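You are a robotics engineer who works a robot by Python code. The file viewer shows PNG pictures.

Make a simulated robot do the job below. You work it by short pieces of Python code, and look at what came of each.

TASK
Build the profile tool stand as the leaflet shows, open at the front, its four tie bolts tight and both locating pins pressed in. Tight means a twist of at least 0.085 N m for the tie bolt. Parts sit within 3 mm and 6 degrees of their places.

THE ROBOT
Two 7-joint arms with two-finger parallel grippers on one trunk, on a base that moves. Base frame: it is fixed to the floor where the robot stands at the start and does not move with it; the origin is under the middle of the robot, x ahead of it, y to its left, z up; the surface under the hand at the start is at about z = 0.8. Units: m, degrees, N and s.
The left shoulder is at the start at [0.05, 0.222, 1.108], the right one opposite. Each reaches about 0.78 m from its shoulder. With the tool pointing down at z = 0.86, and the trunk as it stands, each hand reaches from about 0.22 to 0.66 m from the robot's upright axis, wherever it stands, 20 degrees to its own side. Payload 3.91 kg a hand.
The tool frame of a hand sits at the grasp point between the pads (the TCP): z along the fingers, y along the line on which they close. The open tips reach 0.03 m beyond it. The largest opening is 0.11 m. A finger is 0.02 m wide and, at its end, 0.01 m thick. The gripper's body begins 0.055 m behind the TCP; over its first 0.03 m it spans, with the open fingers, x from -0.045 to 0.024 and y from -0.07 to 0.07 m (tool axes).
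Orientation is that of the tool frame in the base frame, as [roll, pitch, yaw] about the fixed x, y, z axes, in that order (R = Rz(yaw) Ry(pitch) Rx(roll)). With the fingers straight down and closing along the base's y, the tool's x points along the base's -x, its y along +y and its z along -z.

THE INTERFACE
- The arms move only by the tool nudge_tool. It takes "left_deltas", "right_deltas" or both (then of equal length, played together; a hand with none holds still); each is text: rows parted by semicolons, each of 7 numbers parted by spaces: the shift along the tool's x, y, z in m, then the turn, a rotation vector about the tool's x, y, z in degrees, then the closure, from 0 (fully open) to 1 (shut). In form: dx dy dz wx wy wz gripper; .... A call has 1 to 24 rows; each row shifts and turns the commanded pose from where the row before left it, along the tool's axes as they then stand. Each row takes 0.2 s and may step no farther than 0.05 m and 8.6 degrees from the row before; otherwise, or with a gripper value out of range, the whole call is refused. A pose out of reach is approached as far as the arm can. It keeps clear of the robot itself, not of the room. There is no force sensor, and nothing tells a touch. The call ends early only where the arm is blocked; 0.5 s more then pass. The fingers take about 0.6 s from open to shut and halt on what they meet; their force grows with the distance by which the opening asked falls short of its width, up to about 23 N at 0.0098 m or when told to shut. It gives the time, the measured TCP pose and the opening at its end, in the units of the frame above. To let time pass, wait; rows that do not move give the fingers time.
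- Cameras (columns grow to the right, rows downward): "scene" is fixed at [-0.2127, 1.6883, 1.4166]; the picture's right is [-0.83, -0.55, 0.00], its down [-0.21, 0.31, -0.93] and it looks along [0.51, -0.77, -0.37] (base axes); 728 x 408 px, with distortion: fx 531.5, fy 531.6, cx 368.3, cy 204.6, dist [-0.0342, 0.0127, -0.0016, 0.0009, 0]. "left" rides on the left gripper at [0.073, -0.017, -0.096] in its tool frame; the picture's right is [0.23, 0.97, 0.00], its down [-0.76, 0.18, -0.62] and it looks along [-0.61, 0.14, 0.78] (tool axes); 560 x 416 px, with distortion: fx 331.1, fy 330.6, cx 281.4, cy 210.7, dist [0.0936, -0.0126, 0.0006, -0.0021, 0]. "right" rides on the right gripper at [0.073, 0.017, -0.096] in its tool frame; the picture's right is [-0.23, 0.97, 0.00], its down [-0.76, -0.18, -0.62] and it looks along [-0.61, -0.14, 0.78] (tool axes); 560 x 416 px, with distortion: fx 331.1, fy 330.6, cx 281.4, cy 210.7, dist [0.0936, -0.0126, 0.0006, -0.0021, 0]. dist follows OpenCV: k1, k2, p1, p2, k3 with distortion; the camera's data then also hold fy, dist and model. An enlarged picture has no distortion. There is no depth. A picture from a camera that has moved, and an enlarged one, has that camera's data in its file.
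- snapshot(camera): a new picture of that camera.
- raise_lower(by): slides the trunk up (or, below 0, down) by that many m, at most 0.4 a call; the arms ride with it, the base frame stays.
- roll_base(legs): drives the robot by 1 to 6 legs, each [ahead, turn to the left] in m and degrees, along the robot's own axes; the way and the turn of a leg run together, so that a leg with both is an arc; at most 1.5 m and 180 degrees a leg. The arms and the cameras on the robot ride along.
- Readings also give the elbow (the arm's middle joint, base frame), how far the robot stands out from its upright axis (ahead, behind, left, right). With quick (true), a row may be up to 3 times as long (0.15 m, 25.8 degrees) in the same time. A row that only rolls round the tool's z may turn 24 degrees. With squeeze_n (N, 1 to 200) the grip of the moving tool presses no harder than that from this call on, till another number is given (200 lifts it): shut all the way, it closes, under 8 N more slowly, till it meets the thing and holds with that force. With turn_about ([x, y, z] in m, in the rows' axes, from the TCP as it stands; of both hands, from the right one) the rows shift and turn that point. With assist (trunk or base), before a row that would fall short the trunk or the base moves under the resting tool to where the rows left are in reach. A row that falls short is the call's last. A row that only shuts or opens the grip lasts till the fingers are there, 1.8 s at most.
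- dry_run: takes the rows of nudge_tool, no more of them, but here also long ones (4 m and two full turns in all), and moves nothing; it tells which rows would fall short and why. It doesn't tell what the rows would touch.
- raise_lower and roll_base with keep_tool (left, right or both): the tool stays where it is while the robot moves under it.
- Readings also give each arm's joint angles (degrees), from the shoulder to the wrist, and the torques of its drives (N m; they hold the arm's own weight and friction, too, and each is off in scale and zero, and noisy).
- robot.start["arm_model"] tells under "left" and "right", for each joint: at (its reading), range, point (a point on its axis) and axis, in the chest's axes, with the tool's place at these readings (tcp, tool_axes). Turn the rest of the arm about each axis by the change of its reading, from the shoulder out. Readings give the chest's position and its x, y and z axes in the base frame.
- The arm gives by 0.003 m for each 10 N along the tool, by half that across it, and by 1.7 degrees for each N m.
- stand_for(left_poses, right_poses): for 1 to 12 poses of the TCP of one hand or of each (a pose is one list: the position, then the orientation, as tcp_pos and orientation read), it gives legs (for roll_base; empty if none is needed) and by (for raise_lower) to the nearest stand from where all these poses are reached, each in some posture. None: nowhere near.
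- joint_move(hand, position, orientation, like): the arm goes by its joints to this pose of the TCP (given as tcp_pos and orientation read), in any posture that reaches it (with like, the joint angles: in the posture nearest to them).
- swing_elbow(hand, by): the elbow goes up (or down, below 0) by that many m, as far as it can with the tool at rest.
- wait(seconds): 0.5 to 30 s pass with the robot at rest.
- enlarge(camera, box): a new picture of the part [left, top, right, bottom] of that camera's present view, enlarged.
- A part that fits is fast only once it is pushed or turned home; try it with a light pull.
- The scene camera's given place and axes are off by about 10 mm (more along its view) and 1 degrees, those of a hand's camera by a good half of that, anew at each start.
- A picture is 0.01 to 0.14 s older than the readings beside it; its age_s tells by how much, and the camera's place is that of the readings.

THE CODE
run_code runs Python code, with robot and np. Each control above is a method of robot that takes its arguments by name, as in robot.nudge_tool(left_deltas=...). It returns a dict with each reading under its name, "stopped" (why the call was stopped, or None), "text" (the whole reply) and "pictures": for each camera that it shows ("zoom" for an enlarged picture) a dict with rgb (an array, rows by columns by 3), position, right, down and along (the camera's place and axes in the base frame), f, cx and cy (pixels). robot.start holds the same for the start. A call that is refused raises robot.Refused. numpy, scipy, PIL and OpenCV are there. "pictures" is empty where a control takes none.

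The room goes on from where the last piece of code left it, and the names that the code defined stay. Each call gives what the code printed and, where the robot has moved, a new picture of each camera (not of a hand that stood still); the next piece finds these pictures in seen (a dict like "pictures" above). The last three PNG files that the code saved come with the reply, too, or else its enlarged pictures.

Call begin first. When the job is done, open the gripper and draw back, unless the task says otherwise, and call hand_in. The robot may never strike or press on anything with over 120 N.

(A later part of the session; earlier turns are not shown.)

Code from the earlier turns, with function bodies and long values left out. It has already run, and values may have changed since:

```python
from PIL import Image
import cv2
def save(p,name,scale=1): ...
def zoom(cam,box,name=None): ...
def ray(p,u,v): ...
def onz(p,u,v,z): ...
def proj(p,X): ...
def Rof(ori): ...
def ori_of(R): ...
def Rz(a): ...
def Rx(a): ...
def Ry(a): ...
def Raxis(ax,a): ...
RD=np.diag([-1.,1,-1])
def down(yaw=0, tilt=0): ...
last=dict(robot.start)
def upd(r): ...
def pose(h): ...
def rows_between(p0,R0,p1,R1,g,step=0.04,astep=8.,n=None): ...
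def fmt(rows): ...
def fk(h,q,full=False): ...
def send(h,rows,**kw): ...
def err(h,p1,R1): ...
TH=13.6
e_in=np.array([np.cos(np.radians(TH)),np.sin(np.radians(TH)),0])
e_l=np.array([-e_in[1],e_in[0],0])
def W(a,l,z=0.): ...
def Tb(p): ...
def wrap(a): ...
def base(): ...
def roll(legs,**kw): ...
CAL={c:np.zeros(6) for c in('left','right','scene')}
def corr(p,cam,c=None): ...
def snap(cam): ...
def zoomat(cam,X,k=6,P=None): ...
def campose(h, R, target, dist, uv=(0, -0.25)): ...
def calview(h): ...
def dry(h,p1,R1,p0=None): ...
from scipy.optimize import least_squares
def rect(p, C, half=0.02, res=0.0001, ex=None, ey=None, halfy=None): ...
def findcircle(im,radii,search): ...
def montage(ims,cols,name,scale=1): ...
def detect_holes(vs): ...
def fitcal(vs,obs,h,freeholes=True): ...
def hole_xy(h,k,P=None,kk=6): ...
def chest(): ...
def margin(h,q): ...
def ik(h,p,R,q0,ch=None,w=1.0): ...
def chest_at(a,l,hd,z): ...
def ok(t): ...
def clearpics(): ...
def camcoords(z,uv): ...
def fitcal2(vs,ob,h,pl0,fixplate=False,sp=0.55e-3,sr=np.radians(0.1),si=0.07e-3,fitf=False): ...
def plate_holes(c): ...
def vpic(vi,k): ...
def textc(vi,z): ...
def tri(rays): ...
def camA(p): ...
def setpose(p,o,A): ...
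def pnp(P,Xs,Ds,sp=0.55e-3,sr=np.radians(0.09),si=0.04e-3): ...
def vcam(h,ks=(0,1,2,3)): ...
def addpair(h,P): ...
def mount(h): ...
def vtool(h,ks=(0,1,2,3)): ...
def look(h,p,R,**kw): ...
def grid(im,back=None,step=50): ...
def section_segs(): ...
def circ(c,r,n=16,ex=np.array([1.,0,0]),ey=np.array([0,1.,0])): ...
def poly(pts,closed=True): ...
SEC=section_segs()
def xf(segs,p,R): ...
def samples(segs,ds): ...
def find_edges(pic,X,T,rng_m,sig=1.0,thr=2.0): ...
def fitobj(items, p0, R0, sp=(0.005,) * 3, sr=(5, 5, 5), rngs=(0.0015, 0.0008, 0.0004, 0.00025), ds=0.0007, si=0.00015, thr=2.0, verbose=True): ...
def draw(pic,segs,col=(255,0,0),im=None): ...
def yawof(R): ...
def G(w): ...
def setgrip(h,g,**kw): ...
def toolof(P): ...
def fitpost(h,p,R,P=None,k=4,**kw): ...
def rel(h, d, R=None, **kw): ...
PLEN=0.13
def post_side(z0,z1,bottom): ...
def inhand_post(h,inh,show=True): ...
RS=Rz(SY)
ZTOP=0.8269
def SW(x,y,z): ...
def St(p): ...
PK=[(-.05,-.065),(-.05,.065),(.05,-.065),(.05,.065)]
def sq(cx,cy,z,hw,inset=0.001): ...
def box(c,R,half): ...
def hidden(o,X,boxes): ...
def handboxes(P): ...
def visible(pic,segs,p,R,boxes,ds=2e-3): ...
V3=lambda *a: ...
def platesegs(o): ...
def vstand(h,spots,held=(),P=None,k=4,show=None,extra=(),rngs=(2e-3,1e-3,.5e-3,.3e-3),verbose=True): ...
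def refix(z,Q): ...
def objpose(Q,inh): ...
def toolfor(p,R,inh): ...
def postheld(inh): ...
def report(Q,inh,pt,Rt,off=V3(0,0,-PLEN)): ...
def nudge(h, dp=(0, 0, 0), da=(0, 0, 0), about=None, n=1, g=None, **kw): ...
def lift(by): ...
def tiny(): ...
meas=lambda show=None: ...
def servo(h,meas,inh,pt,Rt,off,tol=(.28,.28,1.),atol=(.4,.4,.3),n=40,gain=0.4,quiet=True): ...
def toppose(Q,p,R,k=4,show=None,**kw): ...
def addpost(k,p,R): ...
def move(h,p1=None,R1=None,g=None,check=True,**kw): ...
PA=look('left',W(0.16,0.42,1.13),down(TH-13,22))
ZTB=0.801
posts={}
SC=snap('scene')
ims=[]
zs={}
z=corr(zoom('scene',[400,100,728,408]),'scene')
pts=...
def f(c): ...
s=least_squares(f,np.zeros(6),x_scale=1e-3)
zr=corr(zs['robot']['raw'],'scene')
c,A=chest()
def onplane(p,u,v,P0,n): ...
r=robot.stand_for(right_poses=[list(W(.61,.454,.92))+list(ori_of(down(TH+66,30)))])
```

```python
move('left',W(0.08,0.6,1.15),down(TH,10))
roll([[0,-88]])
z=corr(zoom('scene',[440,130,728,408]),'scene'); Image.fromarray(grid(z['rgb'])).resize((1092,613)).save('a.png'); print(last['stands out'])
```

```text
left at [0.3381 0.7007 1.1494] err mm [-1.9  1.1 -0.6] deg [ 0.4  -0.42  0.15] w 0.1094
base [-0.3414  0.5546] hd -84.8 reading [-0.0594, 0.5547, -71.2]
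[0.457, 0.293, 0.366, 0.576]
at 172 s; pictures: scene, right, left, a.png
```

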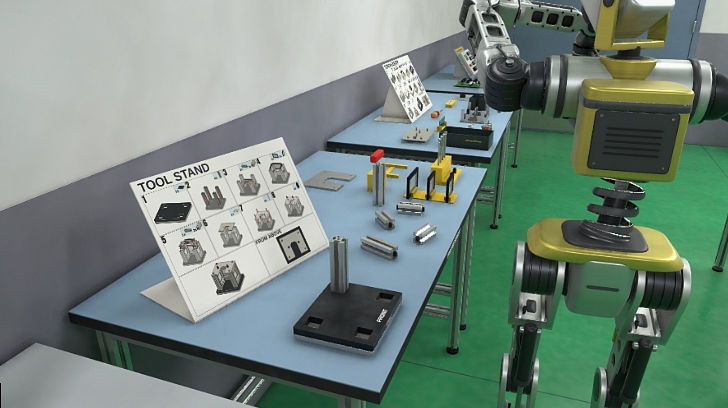

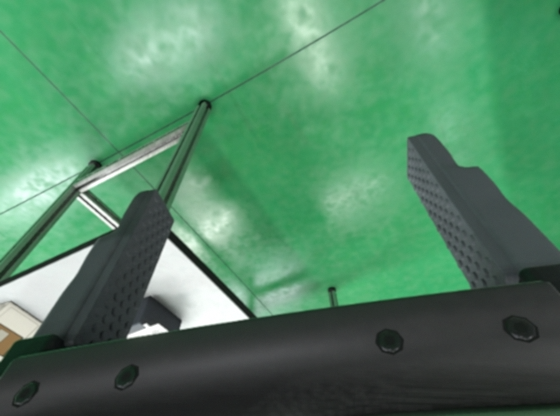

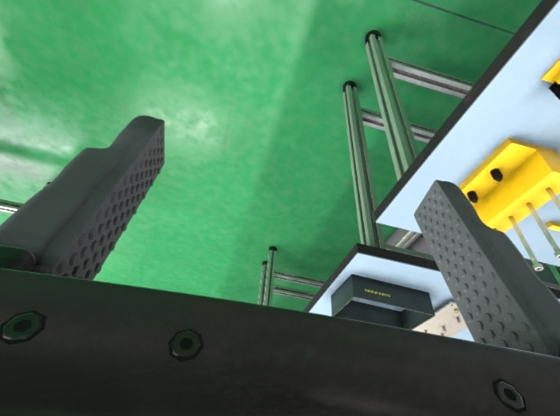

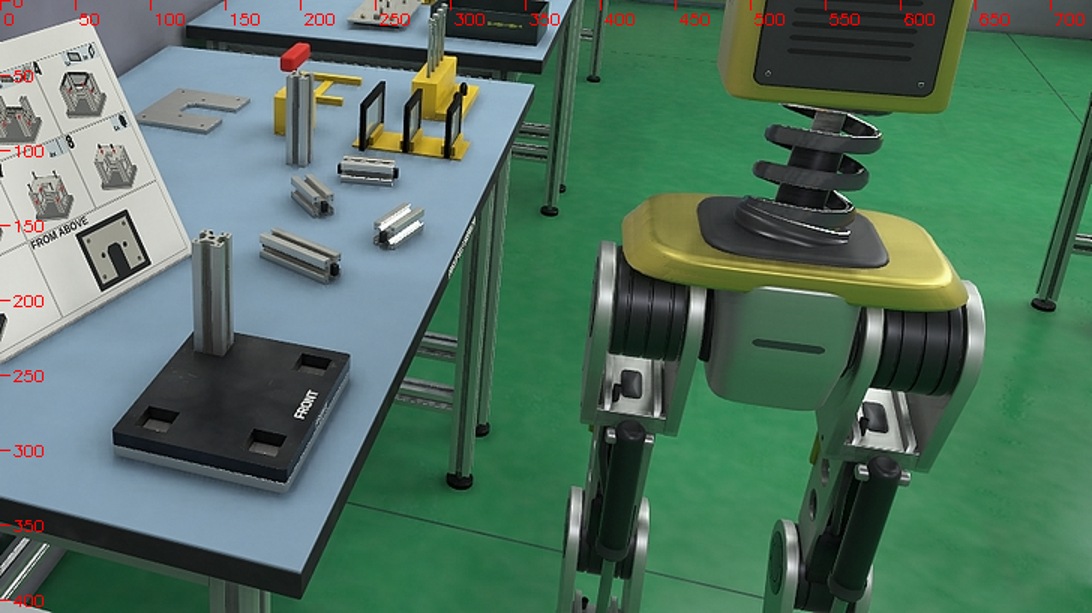

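```python
SC=corr(robot.start['pictures']['scene'],'scene')
LB0=onz(SC,331,244,ZTB); LB1=onz(SC,194,322,ZTB); LF1=onz(SC,140,293,ZTB); print(Tb(LB0),Tb(LB1),Tb(LF1))
LT0=tri([ray(PA,397,292),ray(SC,283,138)])[0]; print(Tb(LT0))
def cloud_box(c,R,hf,ds=0.012):
    g=np.meshgrid(*[np.linspace(-x,x,max(2,int(2*x/ds)+1)) for x in hf]); return np.stack([x.ravel() for x in g],1)@np.array(R).T+c
u,v=np.meshgrid(np.linspace(0,1,30),np.linspace(0,1,25))
OBS={'leaf':LB0+u.ravel()[:,None]*(LB1-LB0)+v.ravel()[:,None]*(LT0-LB0)}
for n,(a,l,y) in dict(p2=(.254,.253,-5),p3=(.477,.461,8),p4=(.610,.454,-24)).items(): OBS[n]=cloud_box(W(a,l,.866),Rz(TH+y),[.015,.015,.065])
OBS['key']=cloud_box(W(.303,.134,.875),Rz(TH),[.025,.04,.075])
OBS['panels']=cloud_box(W(.13,.14,.845),Rz(TH),[.08,.06,.045])
OBS['bolts']=cloud_box(W(.13,-.05,.885),Rz(TH),[.04,.07,.085])
OBS['stand']=cloud_box(SW(0,0,.875),RS,[.07,.085,.075],0.02)
def dseg(X,a,b):
    t=np.clip((X-a)@(b-a)/((b-a)@(b-a)+1e-12),0,1); return np.linalg.norm(X-a-t[:,None]*(b-a),axis=1)
def dbox(X,c,R,hf): return np.linalg.norm(np.maximum(np.abs((X-c)@R)-hf,0),axis=1)
def clearance(h,q,ch=None,skip=(),w=0.06):
    c,A=chest() if ch is None else ch
    P,T,pts,_=fk(h,q,True); P=c+A@P; T=A@T; pts=pts@A.T+c
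    caps=[('upper',pts[1],pts[3],.065),('fore',pts[3],pts[5],.055),('wrist',pts[5],P+T@[0,0,-.12],.052),('cam',P+T@[.03,0,-.14],P+T@[.095,-.017,-.11],.03),('cam',P+T@[.073,-.017,-.1],P+T@[.08,-.017,-.11],.028)]
    bx=[('body',P+T@[-.0105,0,-.08],T,V3(.035,.07,.026)),('fing',P+T@[0,0,-.012],T,V3(.011,w/2+.02,.043))]
    best=(9,)
    for n,X in OBS.items():
        if n in skip: continue
        for nm,a,b,r in caps: best=min(best,(dseg(X,a,b).min()-r,n,nm))
        for nm,cc,R,hf in bx: best=min(best,(dbox(X,cc,R,hf).min(),n,nm))
    for nm,a,b,r in caps: best=min(best,(min(a[2],b[2])-r-ZTB,'table',nm))
    return (round(best[0],3),)+best[1:]
QN=np.array([86,54,-102,95,86,-76,40.])
def scan(tgt,yaws,tilts,stands,skip):
    out=[]
    for yaw in yaws:
      for tilt in tilts:
        for st in stands:
            ch=chest_at(*st); q0=QN.copy(); q0[6]=np.clip(wrap(40+yaw-st[2]-40),-150,150)
            q,e=ik('left',tgt,down(TH+yaw,tilt),q0,ch)
            if e<0.5: out.append((margin('left',q).min().round(0),yaw,tilt,st,q.round(0),clearance('left',q,ch,skip)))
    return sorted(out,key=lambda x:-x[0])
stands=[(-.22,l,hd,z) for l in(.2,.32,.44) for hd in(-55,-80) for z in(1.12,1.2)]
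for o in scan(W(.61,.454,.915),[66],[15,30,45],stands,('p4','p3'))[:8]: print('p4',o)
for o in scan(W(.477,.461,.915),[98],[0,15],stands,('p3',))[:8]: print('p3',o)
```

```text
[0.2845 0.5503 0.801 ] [0.4032 0.9633 0.801 ] [0.5807 0.914  0.801 ]
[0.4213 0.5238 1.064 ]
p4 (np.float64(44.0), 66, 45, (-0.22, 0.32, -80, 1.12), array([ 58., 103., -96.,  47.,  74., -71., 101.]), (np.float64(0.095), 'table', 'cam'))
p4 (np.float64(35.0), 66, 30, (-0.22, 0.32, -80, 1.12), array([ 56., 102., -93.,  37.,  94., -70.,  85.]), (np.float64(0.094), 'leaf', 'fore'))
p4 (np.float64(35.0), 66, 45, (-0.22, 0.32, -80, 1.2), array([ 10.,  91., -75.,  37.,  96., -57., 104.]), (np.float64(0.095), 'table', 'cam'))
p4 (np.float64(33.0), 66, 45, (-0.22, 0.2, -55, 1.12), array([ 80.,  76., -96.,  35.,  56., -74.,  90.]), (np.float64(0.095), 'table', 'cam'))
p4 (np.float64(33.0), 66, 45, (-0.22, 0.2, -80, 1.12), array([ 103.,  112., -110.,   35.,   49.,  -69.,   82.]), (np.float64(0.095), 'table', 'cam'))
p4 (np.float64(32.0), 66, 30, (-0.22, 0.44, -80, 1.12), array([ 52.,  91., -68.,  37.,  73., -83.,  95.]), (np.float64(0.048), 'leaf', 'fore'))
p4 (np.float64(30.0), 66, 45, (-0.22, 0.32, -55, 1.12), array([  84.,   62., -100.,   32.,   56.,  -82.,   97.]), (np.float64(0.083), 'leaf', 'fore'))
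p4 (np.float64(30.0), 66, 45, (-0.22, 0.44, -80, 1.12), array([ 63.,  89., -83.,  42.,  60., -85., 104.]), (np.float64(0.06), 'leaf', 'fore'))
p3 (np.float64(46.0), 98, 0, (-0.22, 0.2, -55, 1.2), array([ 59., 101., -93.,  61., 113., -65., 107.]), (np.float64(0.03), 'leaf', 'fore'))
p3 (np.float64(44.0), 98, 0, (-0.22, 0.32, -55, 1.2), array([ 62.,  95., -85.,  72., 100., -69., 128.]), (np.float64(0.018), 'leaf', 'fore'))
p3 (np.float64(42.0), 98, 15, (-0.22, 0.2, -55, 1.2), array([ 59.,  98., -88.,  64.,  94., -73., 120.]), (np.float64(0.05), 'p4', 'body'))
p3 (np.float64(34.0), 98, 0, (-0.22, 0.2, -55, 1.12), array([ 70., 107., -83.,  64., 101., -81., 110.]), (np.float64(0.018), 'leaf', 'fore'))
p3 (np.float64(33.0), 98, 15, (-0.22, 0.32, -55, 1.2), array([ 67.,  88., -87.,  70.,  86., -82., 136.]), (np.float64(0.038), 'leaf', 'fore'))
p3 (np.float64(31.0), 98, 0, (-0.22, 0.32, -55, 1.12), array([ 65.,  98., -73.,  75.,  95., -84., 130.]), (np.float64(0.003), 'leaf', 'fore'))
p3 (np.float64(31.0), 98, 0, (-0.22, 0.44, -80, 1.2), array([ 53., 116., -99.,  78., 119., -54., 129.]), (np.float64(0.028), 'leaf', 'fore'))
p3 (np.float64(31.0), 98, 15, (-0.22, 0.44, -80, 1.2), array([ 53., 110., -94.,  76., 104., -68., 141.]), (np.float64(0.05), 'p4', 'body'))
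at 172 s; pictures: none, as the robot has not moved
```

```python
def goto(a,l,hd=None,back=None):
    b,h0=base(); b=Tb(b); h0-=TH; d=np.array([a-b[0],l-b[1]]); dist=np.linalg.norm(d); legs=[]
    if dist>0.012:
        ang=np.degrees(np.arctan2(d[1],d[0])); hf=ang if hd is None else hd
        cf=abs(wrap(ang-h0))+abs(wrap(hf-ang)); cb=abs(wrap(ang+180-h0))+abs(wrap(hf-ang-180))
        if back is None: back=cb<cf
        if back: ang=wrap(ang+180); dist=-dist
        if abs(wrap(ang-h0))>1.5: roll([[0,wrap(ang-h0)]])
        h1=base()[1]-TH
        if abs(wrap(ang-h1))>2.5: roll([[0,wrap(ang-h1)]])
        r=roll([[dist,0]])
        if r.get('stopped'): raise RuntimeError('bump')
    if hd is not None:
        h1=base()[1]-TH
        if abs(wrap(hd-h1))>2: roll([[0,wrap(hd-h1)]])
def trunk(z):
    d=z-last['chest position'][2]
    if abs(d)>0.003: lift(d)
goto(-0.245,0.30)
z=corr(zoom('scene',[440,130,728,408]),'scene'); save(z,'a.png'); print(last['left_joint angles'])
```

```text
base [-0.3416  0.5546] hd -70.0 reading [-0.0602, 0.5591, -56.4]
base [-0.2467  0.2977] hd -69.7 reading [0.0906, 0.3308, -56.1]
[119.3, 20.4, -103.6, 101.3, 106.3, -80.3, 75.9]
at 176 s; pictures: scene, right, left, a.png
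```

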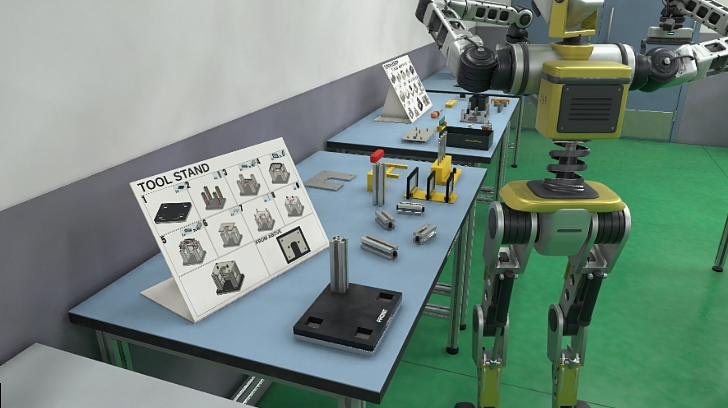

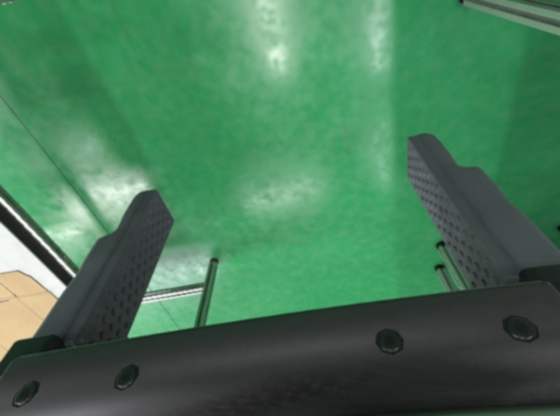

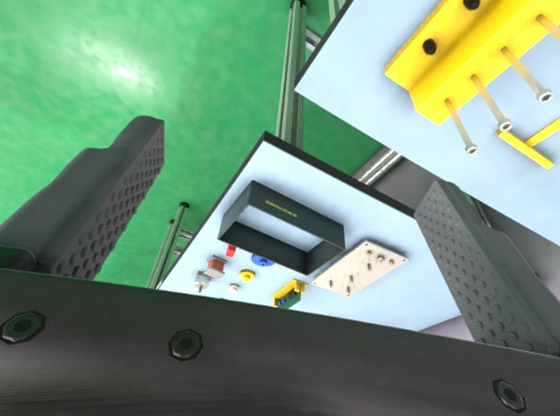

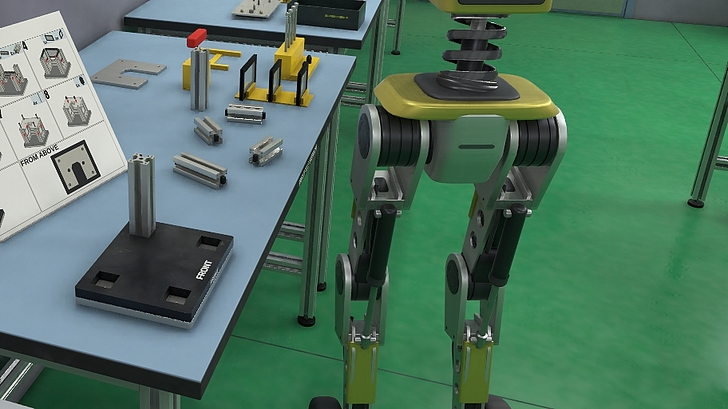

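```python
def qnow(h='left'): return np.array(last[h+'_joint angles'],float)
def chk(p,R,skip=(),q0=None,w=0.06):
    q,e=ik('left',p,R,qnow() if q0 is None else q0); print('ik',q.round(0),'err %.1f'%e,'margin',margin('left',q).min().round(0),clearance('left',q,skip=skip,w=w)); return q
def nowclear(skip=()): print('q',qnow(),clearance('left',qnow(),skip=skip,w=last['left_width']))
for yaw in(-5,-95,85): chk(W(.254,.253,.919),down(TH+yaw),('p2',),QN)
move('left',W(.254,.253,1.10),down(TH-5),g=G(0.07))
p1=W(.254,.253,.931); Rp=Rz(TH-5)
P=look('left',p1+[0,0,0.055],down(TH-5)); nowclear()
p1,Rp,z=fitpost('left',p1,Rp,P); tp,tR=toolof(P); print(Tb(p1),yawof(Rp)-TH,'in tool',tR.T@(p1-tp)*1000)
Image.fromarray(draw(z,xf(SEC,p1,Rp))).save('a.png')
```

```text
ik [ 59. 109. -93. 124.  79. -57.  83.] err 0.0 margin 20.0 (np.float64(0.024), 'key', 'body')
ik [ 61. 109. -95. 124.  79. -58.  -7.] err 0.0 margin 20.0 (np.float64(0.036), 'key', 'body')
ik [ 119.  121. -133.  124.   68.  -84.  164.] err 0.0 margin 8.0 (np.float64(0.042), 'key', 'cam')
left at [0.5884 0.4011 1.0994] err mm [-2.4 -2.1 -0.6] deg [-0.2  -0.03  0.1 ] w 0.0697
left at [0.5908 0.4047 0.9867] err mm [0.  1.5 0.7] deg [ 0.01 -0.1   0.  ] w 0.0697
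q [  99.1  118.1 -107.8  128.5   80.5  -85.    76.1] (np.float64(0.023), 'p2', 'fing')
fit: n 322 / 328 med|e| mm 0.032 in0.1: 0.85 moved [ 1.71 -0.12 -0.5 ] [-0.   -0.    0.46]
[0.2556 0.2525 0.9305] -4.536320130035266 in tool [-2.4576 -2.6712 55.9566]
at 179 s; pictures: scene, left, a.png
```

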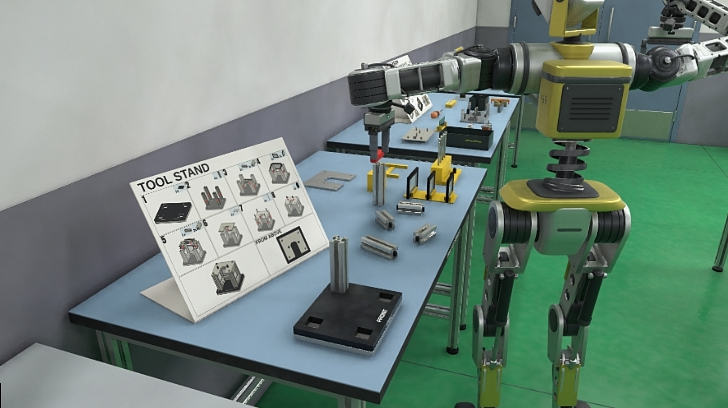

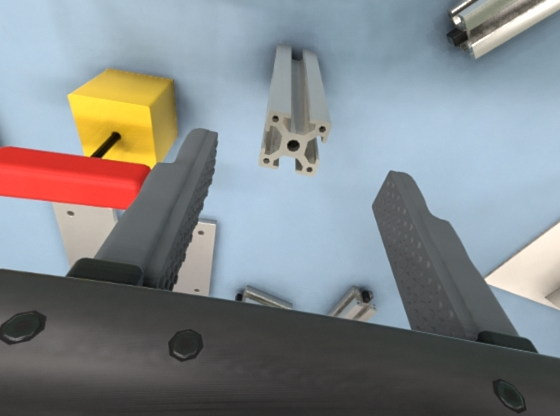

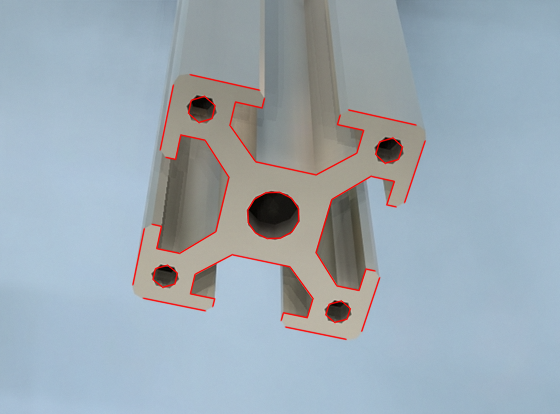

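```python
print('shaft foot',Tb(tri([ray(P,116,136),ray(PA,70,54)])[0]),tri([ray(P,116,136),ray(PA,70,54)])[1])
zk=corr(zs['p2']['raw'],'scene')
KX=tri([ray(P,116,136),ray(PA,70,54)])[0]
for uv in[(298,553-409),(300,592-409)]: print(Tb(onplane(zk,*uv,KX+e_l*0.04,e_l)))
print(Tb(onz(P,146,167,0.935)),Tb(onz(P,140,200,0.935)),Tb(onz(P,146,167,0.95)))
tiny()
```

```text
shaft foot [0.3029 0.1349 0.8607] [0.0718 0.0718]
[0.3022 0.1749 0.928 ]
[0.301  0.1749 0.907 ]
[0.2762 0.1823 0.935 ] [0.2975 0.1769 0.935 ] [0.2663 0.1883 0.95  ]
at 179 s; pictures: none, as the robot has not moved
```

```python
def tomove(h,P,tp_t,tR_t,**kw):
    # move so that the tool, as seen by picture P, gets to the target
    tp,tR=toolof(P); p,R=pose(h); return move(h,p+(tp_t-tp),tR_t@tR.T@R,**kw)
def grasp_post(p1,Rp,P,tilt=0,depth=0.012):
    h='left'; tRt=down(yawof(Rp),tilt)
    tomove(h,P,p1+[0,0,-depth],tRt,g=G(0.052),step=0.015)
    for i in range(4):
        p1,Rp,z=fitpost(h,p1,Rp,k=3.3); tp,tR=toolof(z); e=tR.T@(p1+[0,0,-depth]-tp)*1000; print('in tool',e.round(1))
        if abs(e[1])<0.9 and abs(e[0])<2 and abs(e[2])<2.5: break
        nudge(h,tR@e/1000*0.7)
    setgrip(h,G(0.035)); setgrip(h,1.0)
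    p1,Rp,z=fitpost(h,p1,Rp,k=3.3); tp,tR=toolof(z)
    inh=(tR.T@(p1-tp),tR.T@Rp); rel(h,[0,0,0.03],step=0.015); return inh
inh=grasp_post(p1,Rp,P); OBS.pop('p2')
move('left',W(.22,.27,1.13)); inh=inhand_post('left',inh)
```

```text
left at [0.5941 0.4026 0.9187] err mm [ 0.5  0.2 -0. ] deg [ 0.08  0.11 -0.13] w 0.0517
fit: n 315 / 328 med|e| mm 0.027 in0.1: 0.87 moved [ 1.47 -0.3  -0.5 ] [-0.   -0.02 -0.01]
in tool [-0.3 -0.4 -0.6]
width 0.0349
width 0.0301
fit: n 305 / 328 med|e| mm 0.032 in0.1: 0.87 moved [-0.14  0.95  0.97] [-0.   -0.    0.07]
left at [0.5951 0.4032 0.9463] err mm [ 0.9 -0.4 -2.8] deg [0. 0. 0.] w 0.0299
left at [0.5514 0.4138 1.1319] err mm [-2.3  2.1  1.9] deg [ 0.11 -0.08  0.  ] w 0.0299
fit: n 587 / 700 med|e| mm 0.013 in0.1: 0.93 moved [-0.03 -0.02  0.09] [-0.01  0.02  0.01]
in tool [ -0.16  -0.29 -12.03] bottom [ -0.19  -0.34 117.97] rot [ 0.02 -0.01 -0.11]
at 184 s; pictures: scene, left, a.png
```

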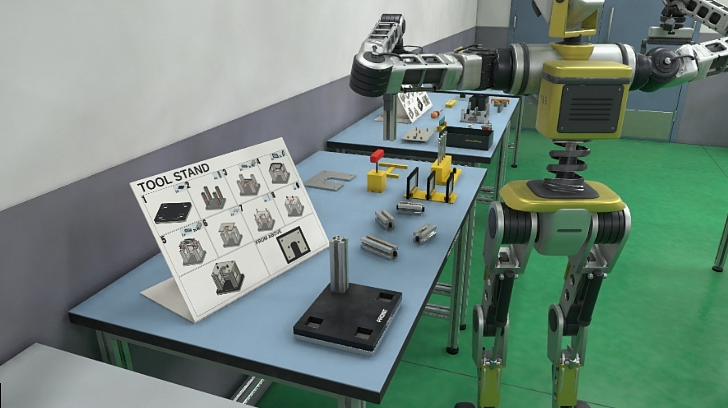

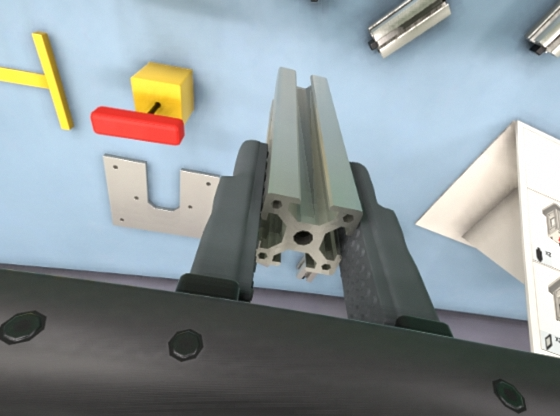

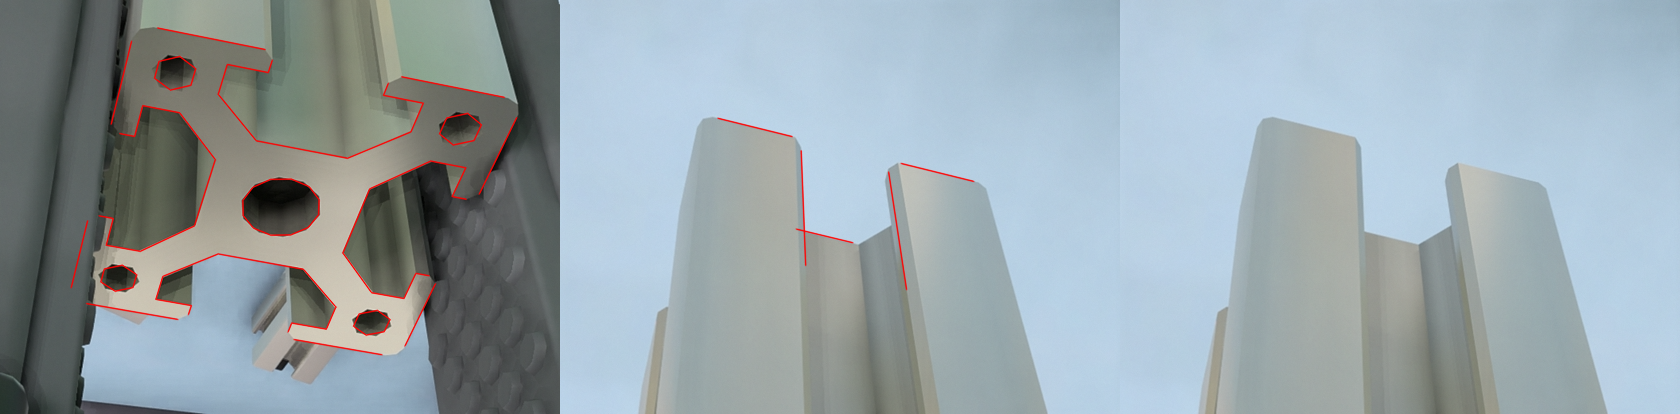

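```python
move('left',W(.16,.12,1.13),down(TH-35))
goto(-0.34,0.57,0)
def above_post(k,inh):
    pt=SW(*PK[k],ZTOP+PLEN+0.015); tp,tR=toolfor(pt,RS,inh)
    move('left',tp*[1,1,0]+[0,0,1.10],tR); move('left',tp+[0,0,.02],tR,step=0.025); move('left',tp,tR)
k=3; above_post(k,inh); nowclear(('stand',))
spots=[(.055,.075,ZTOP),(.01,.09,ZTOP),(.07,-.02,ZTOP),(.02,-.09,ZTOP)]
inh=inhand_post('left',inh,show=False)
Q=meas('a.png'); e,a=report(Q,inh,SW(*PK[k],ZTOP+PLEN+0.015),RS)
```

```text
left at [0.5325 0.2495 1.1286] err mm [ 1.8 -2.3 -1.4] deg [-0.41  0.05 -0.  ] w 0.0299
base [-0.2482  0.2975] hd -71.2 reading [0.0928, 0.3307, -57.6]
base [-0.3385  0.5684] hd -71.4 reading [-0.0608, 0.5711, -57.8]
base [-0.3385  0.5683] hd -0.1 reading [-0.0579, 0.5696, 13.5]
left at [0.3434 1.026  1.1022] err mm [-3.4  0.9  2.2] deg [0.08 0.01 0.06] w 0.0299
left at [0.3472 1.0243 0.98  ] err mm [ 0.4 -0.8  0.1] deg [0.08 0.01 0.06] w 0.0299
left at [0.3486 1.0256 0.9592] err mm [ 1.8  0.5 -0.7] deg [0.08 0.01 0.16] w 0.0299
q [ 68.4  53.2 -71.8  79.7  77.3 -88.4  25. ] (np.float64(0.226), 'table', 'wrist')
fit: n 648 / 700 med|e| mm 0.018 in0.1: 0.92 moved [0.07 0.01 0.01] [ 0.01  0.   -0.02]
in tool [ -0.24  -0.3  -12.04] bottom [ -0.27  -0.33 117.96] rot [ 0.01 -0.01 -0.09]
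fit: n 192 / 194 med|e| mm 0.015 in0.1: 0.97 moved [ 0.77 -0.73  0.5 ] [-0.01 -0.01 -0.01]
err mm [ 1.7  -0.42 -0.11] deg [ 0.07 -0.16  0.09]
at 196 s; pictures: scene, right, left, a.png
```

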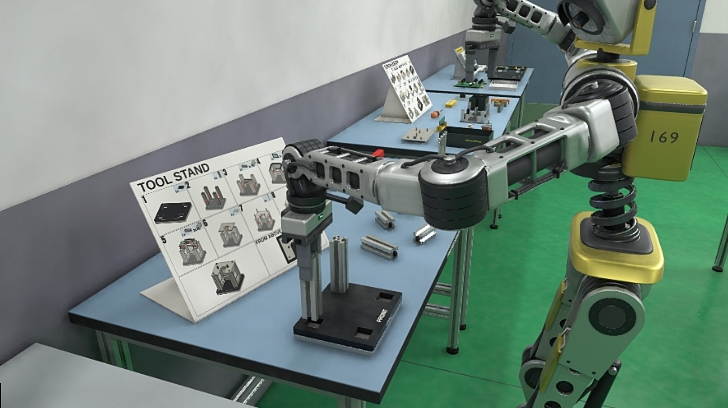

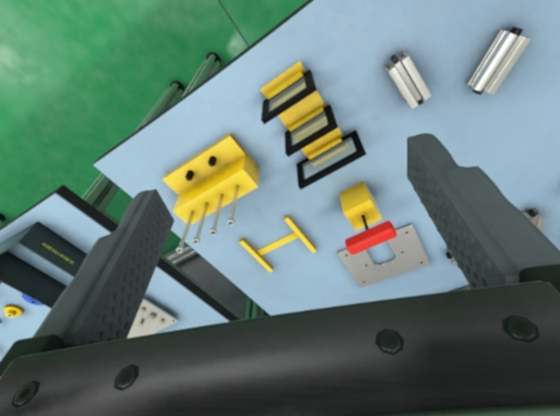

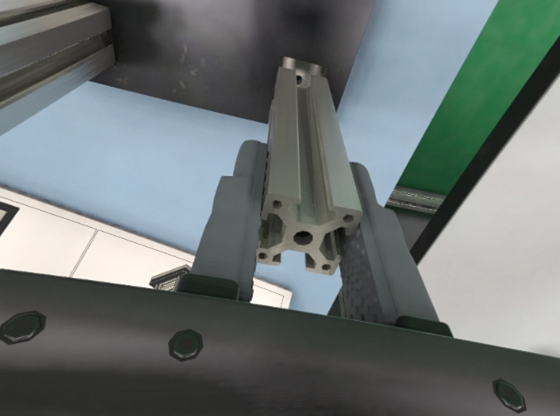

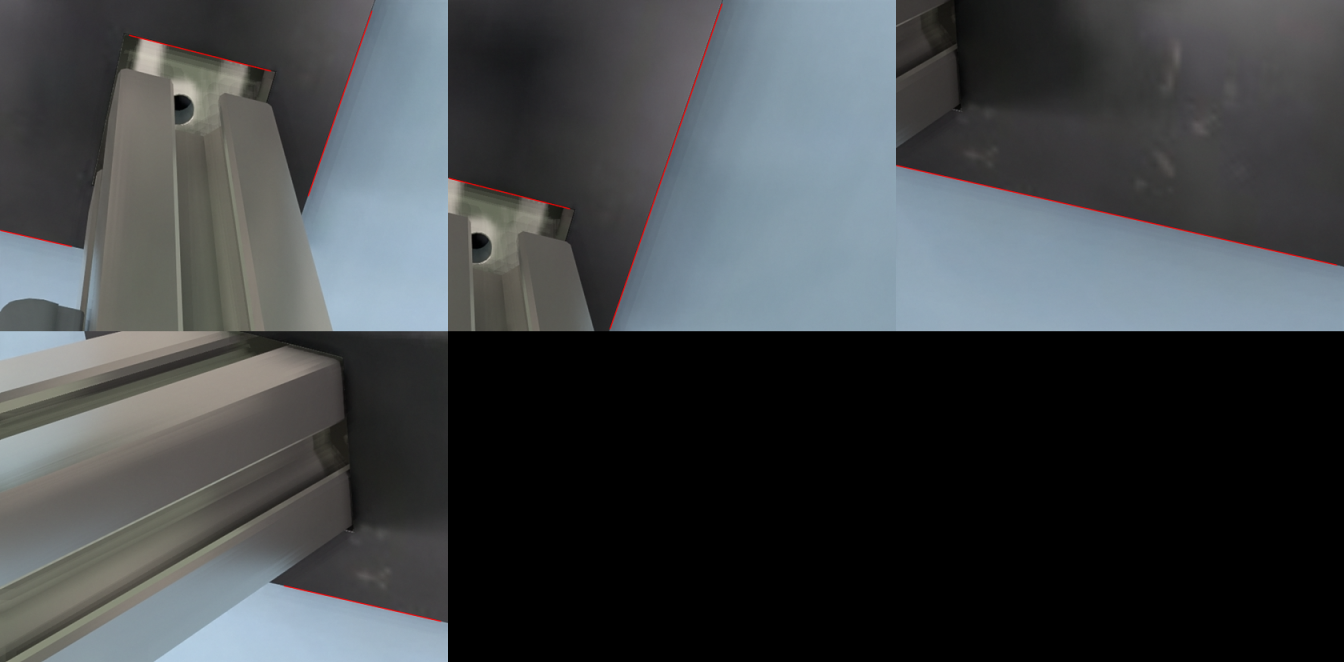

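```python
def insert_post(k):
    OFF=V3(0,0,-PLEN)
    okk,Q=servo('left',meas,inh,SW(*PK[k],ZTOP+PLEN+0.015),RS,OFF,tol=(.9,.9,1.2))
    if not okk: return False
    lift(-0.0125)
    okk,Q=servo('left',meas,inh,SW(*PK[k],ZTOP+PLEN+0.0025),RS,OFF)
    if not okk: return False
    e0,_=report(Q,inh,SW(*PK[k],ZTOP+PLEN),RS)
    lift(-(e0[2]+3.5)/1000); Q=meas(); p,R=toppose(Q,*objpose(Q,inh),verbose=False)
    if p[2]>ZTOP+PLEN-0.002: print('not in'); lift(0.006); return False
    lift(-(p[2]-0.943+0.002)); Q=meas(); p,R=toppose(Q,*objpose(Q,inh),verbose=False)
    if p[2]>0.9437: print('not down'); return False
    lift(0.0015); setgrip('left',G(0.034)); setgrip('left',G(0.06)); lift(0.03)
    addpost(k,SW(*PK[k],0.943),RS); rel('left',[0,0,0.04])
    Q=vstand('left',spots); p,R=toppose(Q,SW(*PK[k],0.943),RS,show='a.png'); addpost(k,p,R); return True
spots=[(.035,.085,ZTOP),(.07,-.02,ZTOP)]
print(insert_post(3))
```

```text
servo ok 1 [ 0.69  0.22 -1.  ] [ 0.03 -0.08  0.08]
servo ok 3 [ 0.23 -0.23 -0.12] [ 0.06 -0.    0.13]
err mm [ 0.23 -0.23  2.38] deg [ 0.06 -0.    0.13]
top [ 50.03  64.55 954.32] [0.03 0.01 0.11]
top [ 50.35  64.14 943.62] [0.23 0.07 0.13]
width 0.034
width 0.0599
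left at [0.3483 1.0258 0.9996] err mm [1.4 1.1 0.6] deg [0.  0.  0.1] w 0.0599
fit: n 106 / 106 med|e| mm 0.008 in0.1: 1.00 moved [-1.14 -0.39 -0.47] [ 0.    0.02 -0.04]
fit: n 322 / 328 med|e| mm 0.023 in0.1: 0.87 moved [ 0.79  0.2  -0.82] [-0.01 -0.04 -0.03]
top [ 50.81  65.01 942.18] [-0.02 -0.04 -0.03]
True
at 203 s; pictures: scene, left, a.png
```

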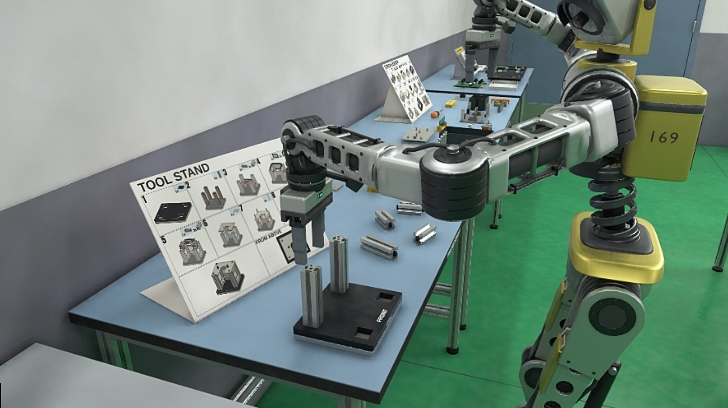

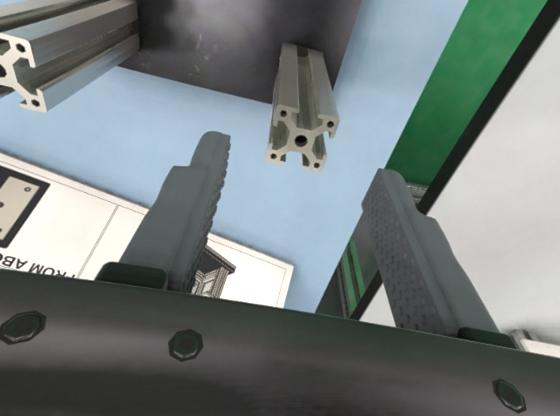

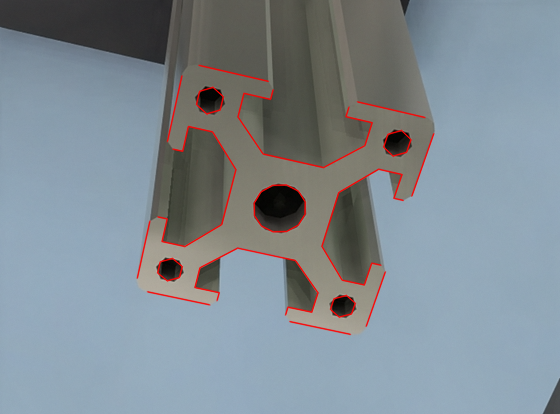

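```python
def travel(z=1.15,h='left'):
    p,R=pose(h)
    if p[2]<z-0.01: move(h,p*[1,1,0]+[0,0,z],verbose=False)
    c,A=chest(); q=c+A@[0.40,0.27,0]; q[2]=z; move(h,q,A@RD,verbose=False)
travel(); goto(-0.245,0.30)
trunk(1.16)
for yaw,tilt in[(98,15),(98,25),(98,0)]: chk(W(.477,.461,.915),down(TH+yaw,tilt),('p3',),V3(60,100,-90,70,100,-70,120))
for yaw,tilt in[(66,20),(66,30),(66,40)]: chk(W(.61,.454,.915),down(TH+yaw,tilt),('p3','p4'),V3(60,100,-90,70,100,-70,120))
move('left',W(.30,.25,1.10),down(TH+20,10))
P=look('left',W(.44,.33,1.03),down(TH+80,20)); nowclear()
```

```text
base [-0.338   0.5689] hd -72.7 reading [-0.0572, 0.568, -59.1]
base [-0.252   0.2966] hd -72.6 reading [0.089, 0.3286, -59.0]
ik [ 42. 111. -89.  62. 114. -68. 118.] err 0.0 margin 36.0 (np.float64(0.05), 'p4', 'body')
ik [ 29. 108. -80.  61. 109. -71. 123.] err 0.0 margin 39.0 (np.float64(0.048), 'p4', 'body')
ik [ 63. 115. -99.  60. 119. -68. 108.] err 0.0 margin 32.0 (np.float64(0.027), 'leaf', 'fore')
ik [ 56.  82. -89.   8. 103. -67.  66.] err 22.4 margin 6.0 (np.float64(0.098), 'leaf', 'fore')
ik [ 57.  79. -90.   8.  92. -66.  72.] err 13.4 margin 6.0 (np.float64(0.115), 'leaf', 'fore')
ik [ 56.  76. -91.   8.  83. -64.  80.] err 6.7 margin 6.0 (np.float64(0.107), 'table', 'cam')
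left at [0.6362 0.4099 1.0995] err mm [ 0.  -1.2 -0.5] deg [-0.06  0.08  0.2 ] w 0.0599
left at [0.7539 0.5234 1.0302] err mm [0.5 1.6 0.2] deg [ 0.2   0.01 -0.1 ] w 0.0599
q [ 56.3 111.4 -62.   84.4  86.  -99.7 127.1] (np.float64(0.12), 'p3', 'fing')
at 218 s; pictures: scene, right, left
```

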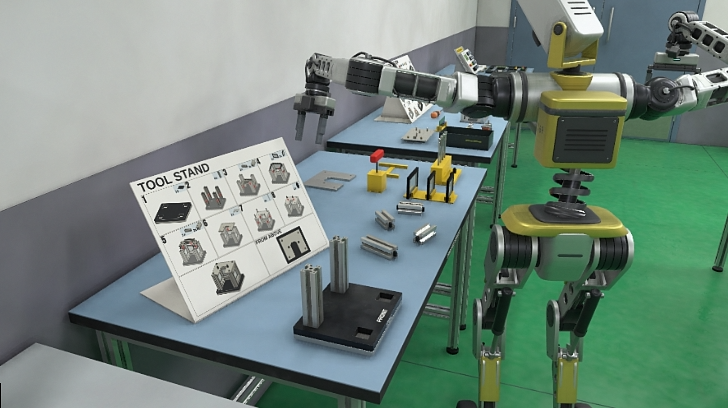

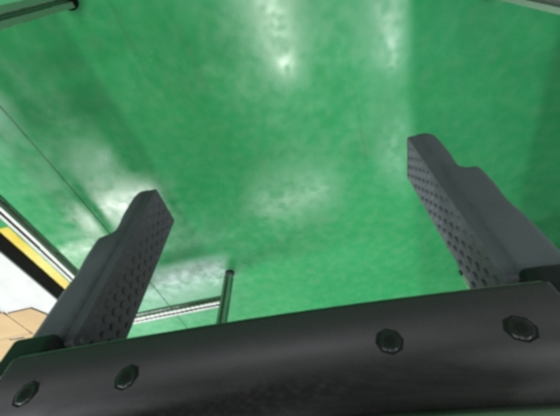

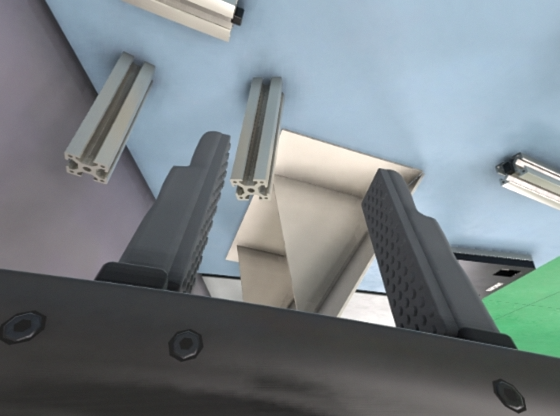

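```python
P3,R3,z3=fitpost('left',onz(P,252,189,.931),Rz(TH+98),P); P4,R4,z4=fitpost('left',onz(P,88,169,.931),Rz(TH+66),P)
print(Tb(P3),yawof(R3)-TH,Tb(P4),yawof(R4)-TH)
im=draw(P,[(LB0,LT0),(LB0,LB1)]); print('table far edge',Tb(onz(P,45,10,ZTB)),Tb(onz(P,150,190,ZTB)),'leaf foot',Tb(onz(P,282,131,ZTB)),Tb(onz(P,421,171,ZTB)))
PW=look('left',W(.42,.28,1.08),down(TH+10,45))
montage([im,draw(z3,xf(SEC,P3,R3)),draw(z4,xf(SEC,P4,R4))],3,'a.png')
```

```text
fit: n 320 / 328 med|e| mm 0.028 in0.1: 0.93 moved [ 0.54  3.06 -0.59] [-0.03 -0.01  0.38]
fit: n 314 / 328 med|e| mm 0.034 in0.1: 0.93 moved [ 1.24  1.25 -0.49] [-0.03 -0.   -0.19]
[0.4815 0.4609 0.9304] 98.38214381412647 [0.6154 0.4543 0.9305] 65.80792528446013
table far edge [0.6772 0.4046 0.801 ] [0.6723 0.6717 0.801 ] leaf foot [0.4662 0.5162 0.801 ] [0.2849 0.5648 0.801 ]
left at [0.7441 0.4684 1.0789] err mm [-1.6 -0.1 -1.1] deg [-0.17  0.03 -0.04] w 0.0599
at 221 s; pictures: scene, left, a.png
```

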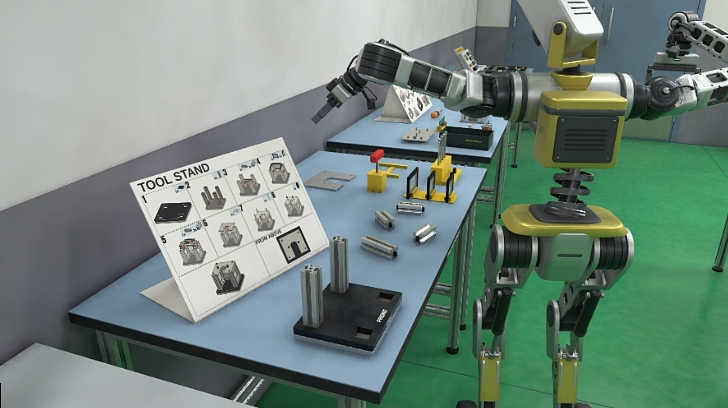

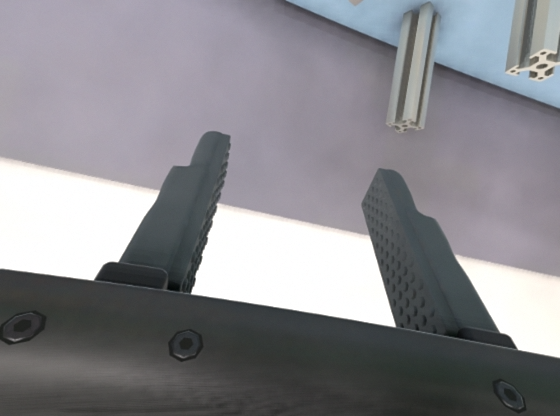

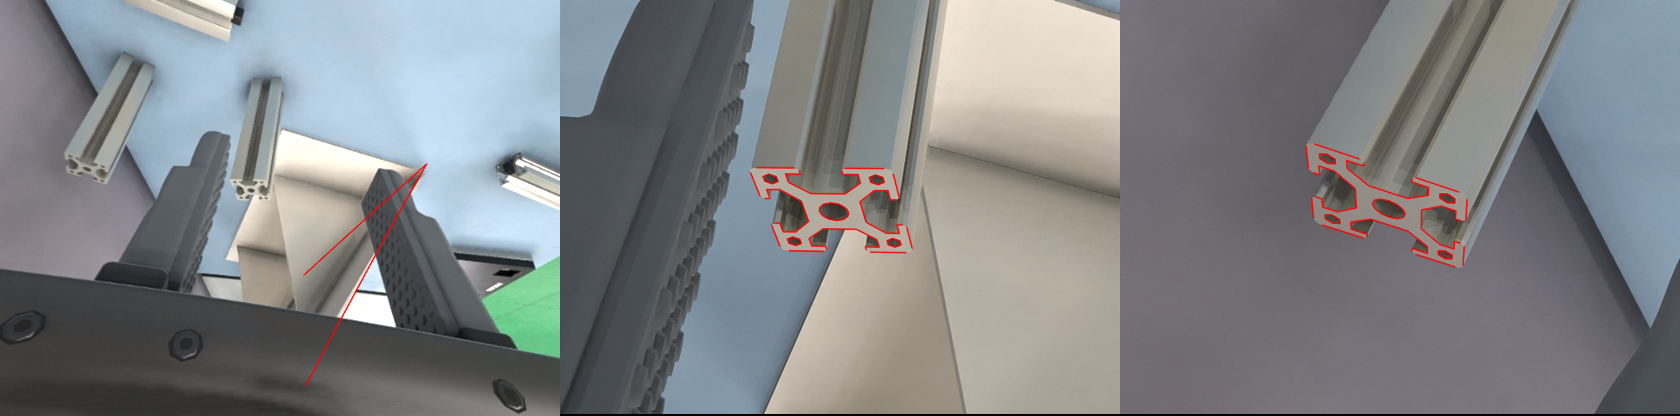

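```python
def az(p,u,v):
    o,d=ray(p,u,v); return Tb(o)[[0,2]],np.array([d@e_in,d[2]])
for uv1,uv2 in[((50,167),(100,173)),((300,221),(250,113)),((520,268),(20,203))]:
    o1,d1=az(PW,*uv1); o2,d2=az(SC,*uv2); t=np.linalg.solve(np.array([d1,-d2]).T,o2-o1); print(o1+d1*t[0])
OBS['p3']=cloud_box(P3-[0,0,.065],R3,[.015,.015,.065]); OBS['p4']=cloud_box(P4-[0,0,.065],R4,[.015,.015,.065])
Rg=down(yawof(R3),10)
chk(P3+[0,0,-.014],Rg,('p3',)); chk(P3+[0,0,.055]+Rg@[0.01,0,0],Rg,('p3',))
move('left',W(.46,.36,1.03),Rg); nowclear()
P=look('left',P3+[0,0,-.014]-Rg[:,2]*0.065,Rg,step=0.02); nowclear(('p3',))
p1,Rp,z=fitpost('left',P3,R3,P); tp,tR=toolof(P); print(Tb(p1),yawof(Rp)-TH,'in tool',tR.T@(p1-tp)*1000)
zz=zoomat('scene',W(.45,.48,1.02),3); save(zz,'a.png')
```

```text
[0.6757 1.0513]
[0.6791 1.0517]
[0.6875 1.0499]
ik [ 50. 112. -93.  60. 116. -68. 114.] err 0.0 margin 35.0 (np.float64(0.05), 'leaf', 'body')
ik [ 42. 116. -79.  61. 115. -77. 115.] err 0.0 margin 31.0 (np.float64(0.048), 'leaf', 'body')
left at [0.7669 0.5555 1.0305] err mm [ 1.1 -0.2  0.5] deg [-0.28 -0.11  0.12] w 0.0599
q [ 60.5 112.6 -66.   72.7  94.4 -96.6 133.1] (np.float64(0.097), 'p3', 'fing')
left at [0.7692 0.65   0.9792] err mm [ 2.   1.7 -1.2] deg [0.15 0.17 0.04] w 0.0599
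q [ 63.9 114.2 -82.9  60.1  98.6 -85.5 117.2] (np.float64(0.049), 'leaf', 'body')
fit: n 325 / 328 med|e| mm 0.033 in0.1: 0.90 moved [0.25 1.12 0.4 ] [0.02 0.   0.03]
[0.482  0.4619 0.9308] 98.41332951127441 in tool [-2.4353  2.4828 50.172 ]
at 225 s; pictures: scene, left, a.png
```

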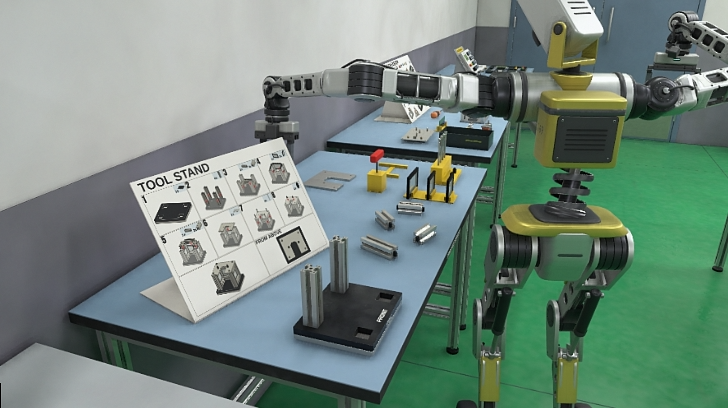

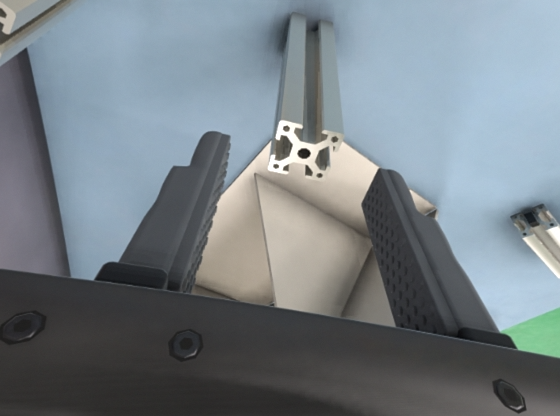

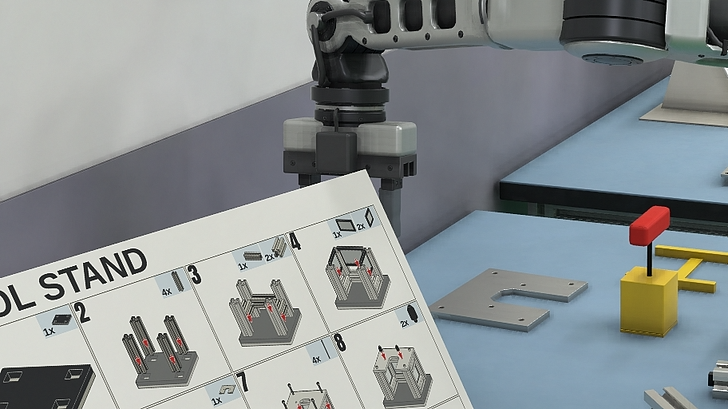

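```python
g1,g2=np.meshgrid(np.arange(-.1,.9,.012),np.arange(.8,1.3,.012)); OBS['wall']=np.array([W(.676,l,z) for l,z in zip(g1.ravel(),g2.ravel())])
inh=grasp_post(p1,Rp,P,tilt=10,depth=0.013); OBS.pop('p3')
move('left',W(.46,.38,1.0),step=0.025); move('left',W(.40,.30,1.12)); 
move('left',W(.25,.15,1.14),down(TH+10,10)); inh=inhand_post('left',inh); nowclear()
```

```text
left at [0.7601 0.6588 0.9191] err mm [-2.5 -0.7  1.8] deg [ 0.22 -0.35 -0.06] w 0.0517
fit: n 317 / 328 med|e| mm 0.026 in0.1: 0.89 moved [ 0.42 -1.1   0.1 ] [0.04 0.04 0.01]
in tool [-0.  -2.3  0.7]
fit: n 319 / 328 med|e| mm 0.023 in0.1: 0.91 moved [-1.1  -0.23  0.29] [-0.01  0.01  0.06]
in tool [-1.  -1.1  0.9]
fit: n 314 / 328 med|e| mm 0.025 in0.1: 0.91 moved [ 0.08  0.08 -0.81] [ 0.03 -0.   -0.07]
in tool [ 0.4  0.9 -0.4]
width 0.0348
width 0.03
fit: n 302 / 328 med|e| mm 0.028 in0.1: 0.90 moved [1.04 0.52 0.01] [ 0.02 -0.01 -0.02]
left at [0.7637 0.6611 0.9483] err mm [1.  1.8 1.7] deg [ 0.13 -0.05  0.08] w 0.03
left at [0.7626 0.5751 0.9993] err mm [ 1.5  0.  -0.7] deg [0. 0. 0.] w 0.03
left at [0.7201 0.4835 1.1219] err mm [-1.5  0.3  1.9] deg [0. 0. 0.] w 0.03
left at [0.6094 0.3023 1.1396] err mm [-1.7  0.1 -0.4] deg [ 0.13 -0.05 -0.08] w 0.03
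fit: n 659 / 700 med|e| mm 0.013 in0.1: 0.96 moved [-0.03  0.03 -0.  ] [-0.13 -0.06 -0.03]
in tool [ -2.06  -0.36 -13.3 ] bottom [ 21.11   0.   114.62] rot [-0.16 10.27  0.  ]
q [ 25.  116.7  -6.8 117.  111.  -98.2 102.3] (np.float64(0.159), 'key', 'fing')
at 235 s; pictures: scene, left, a.png
```

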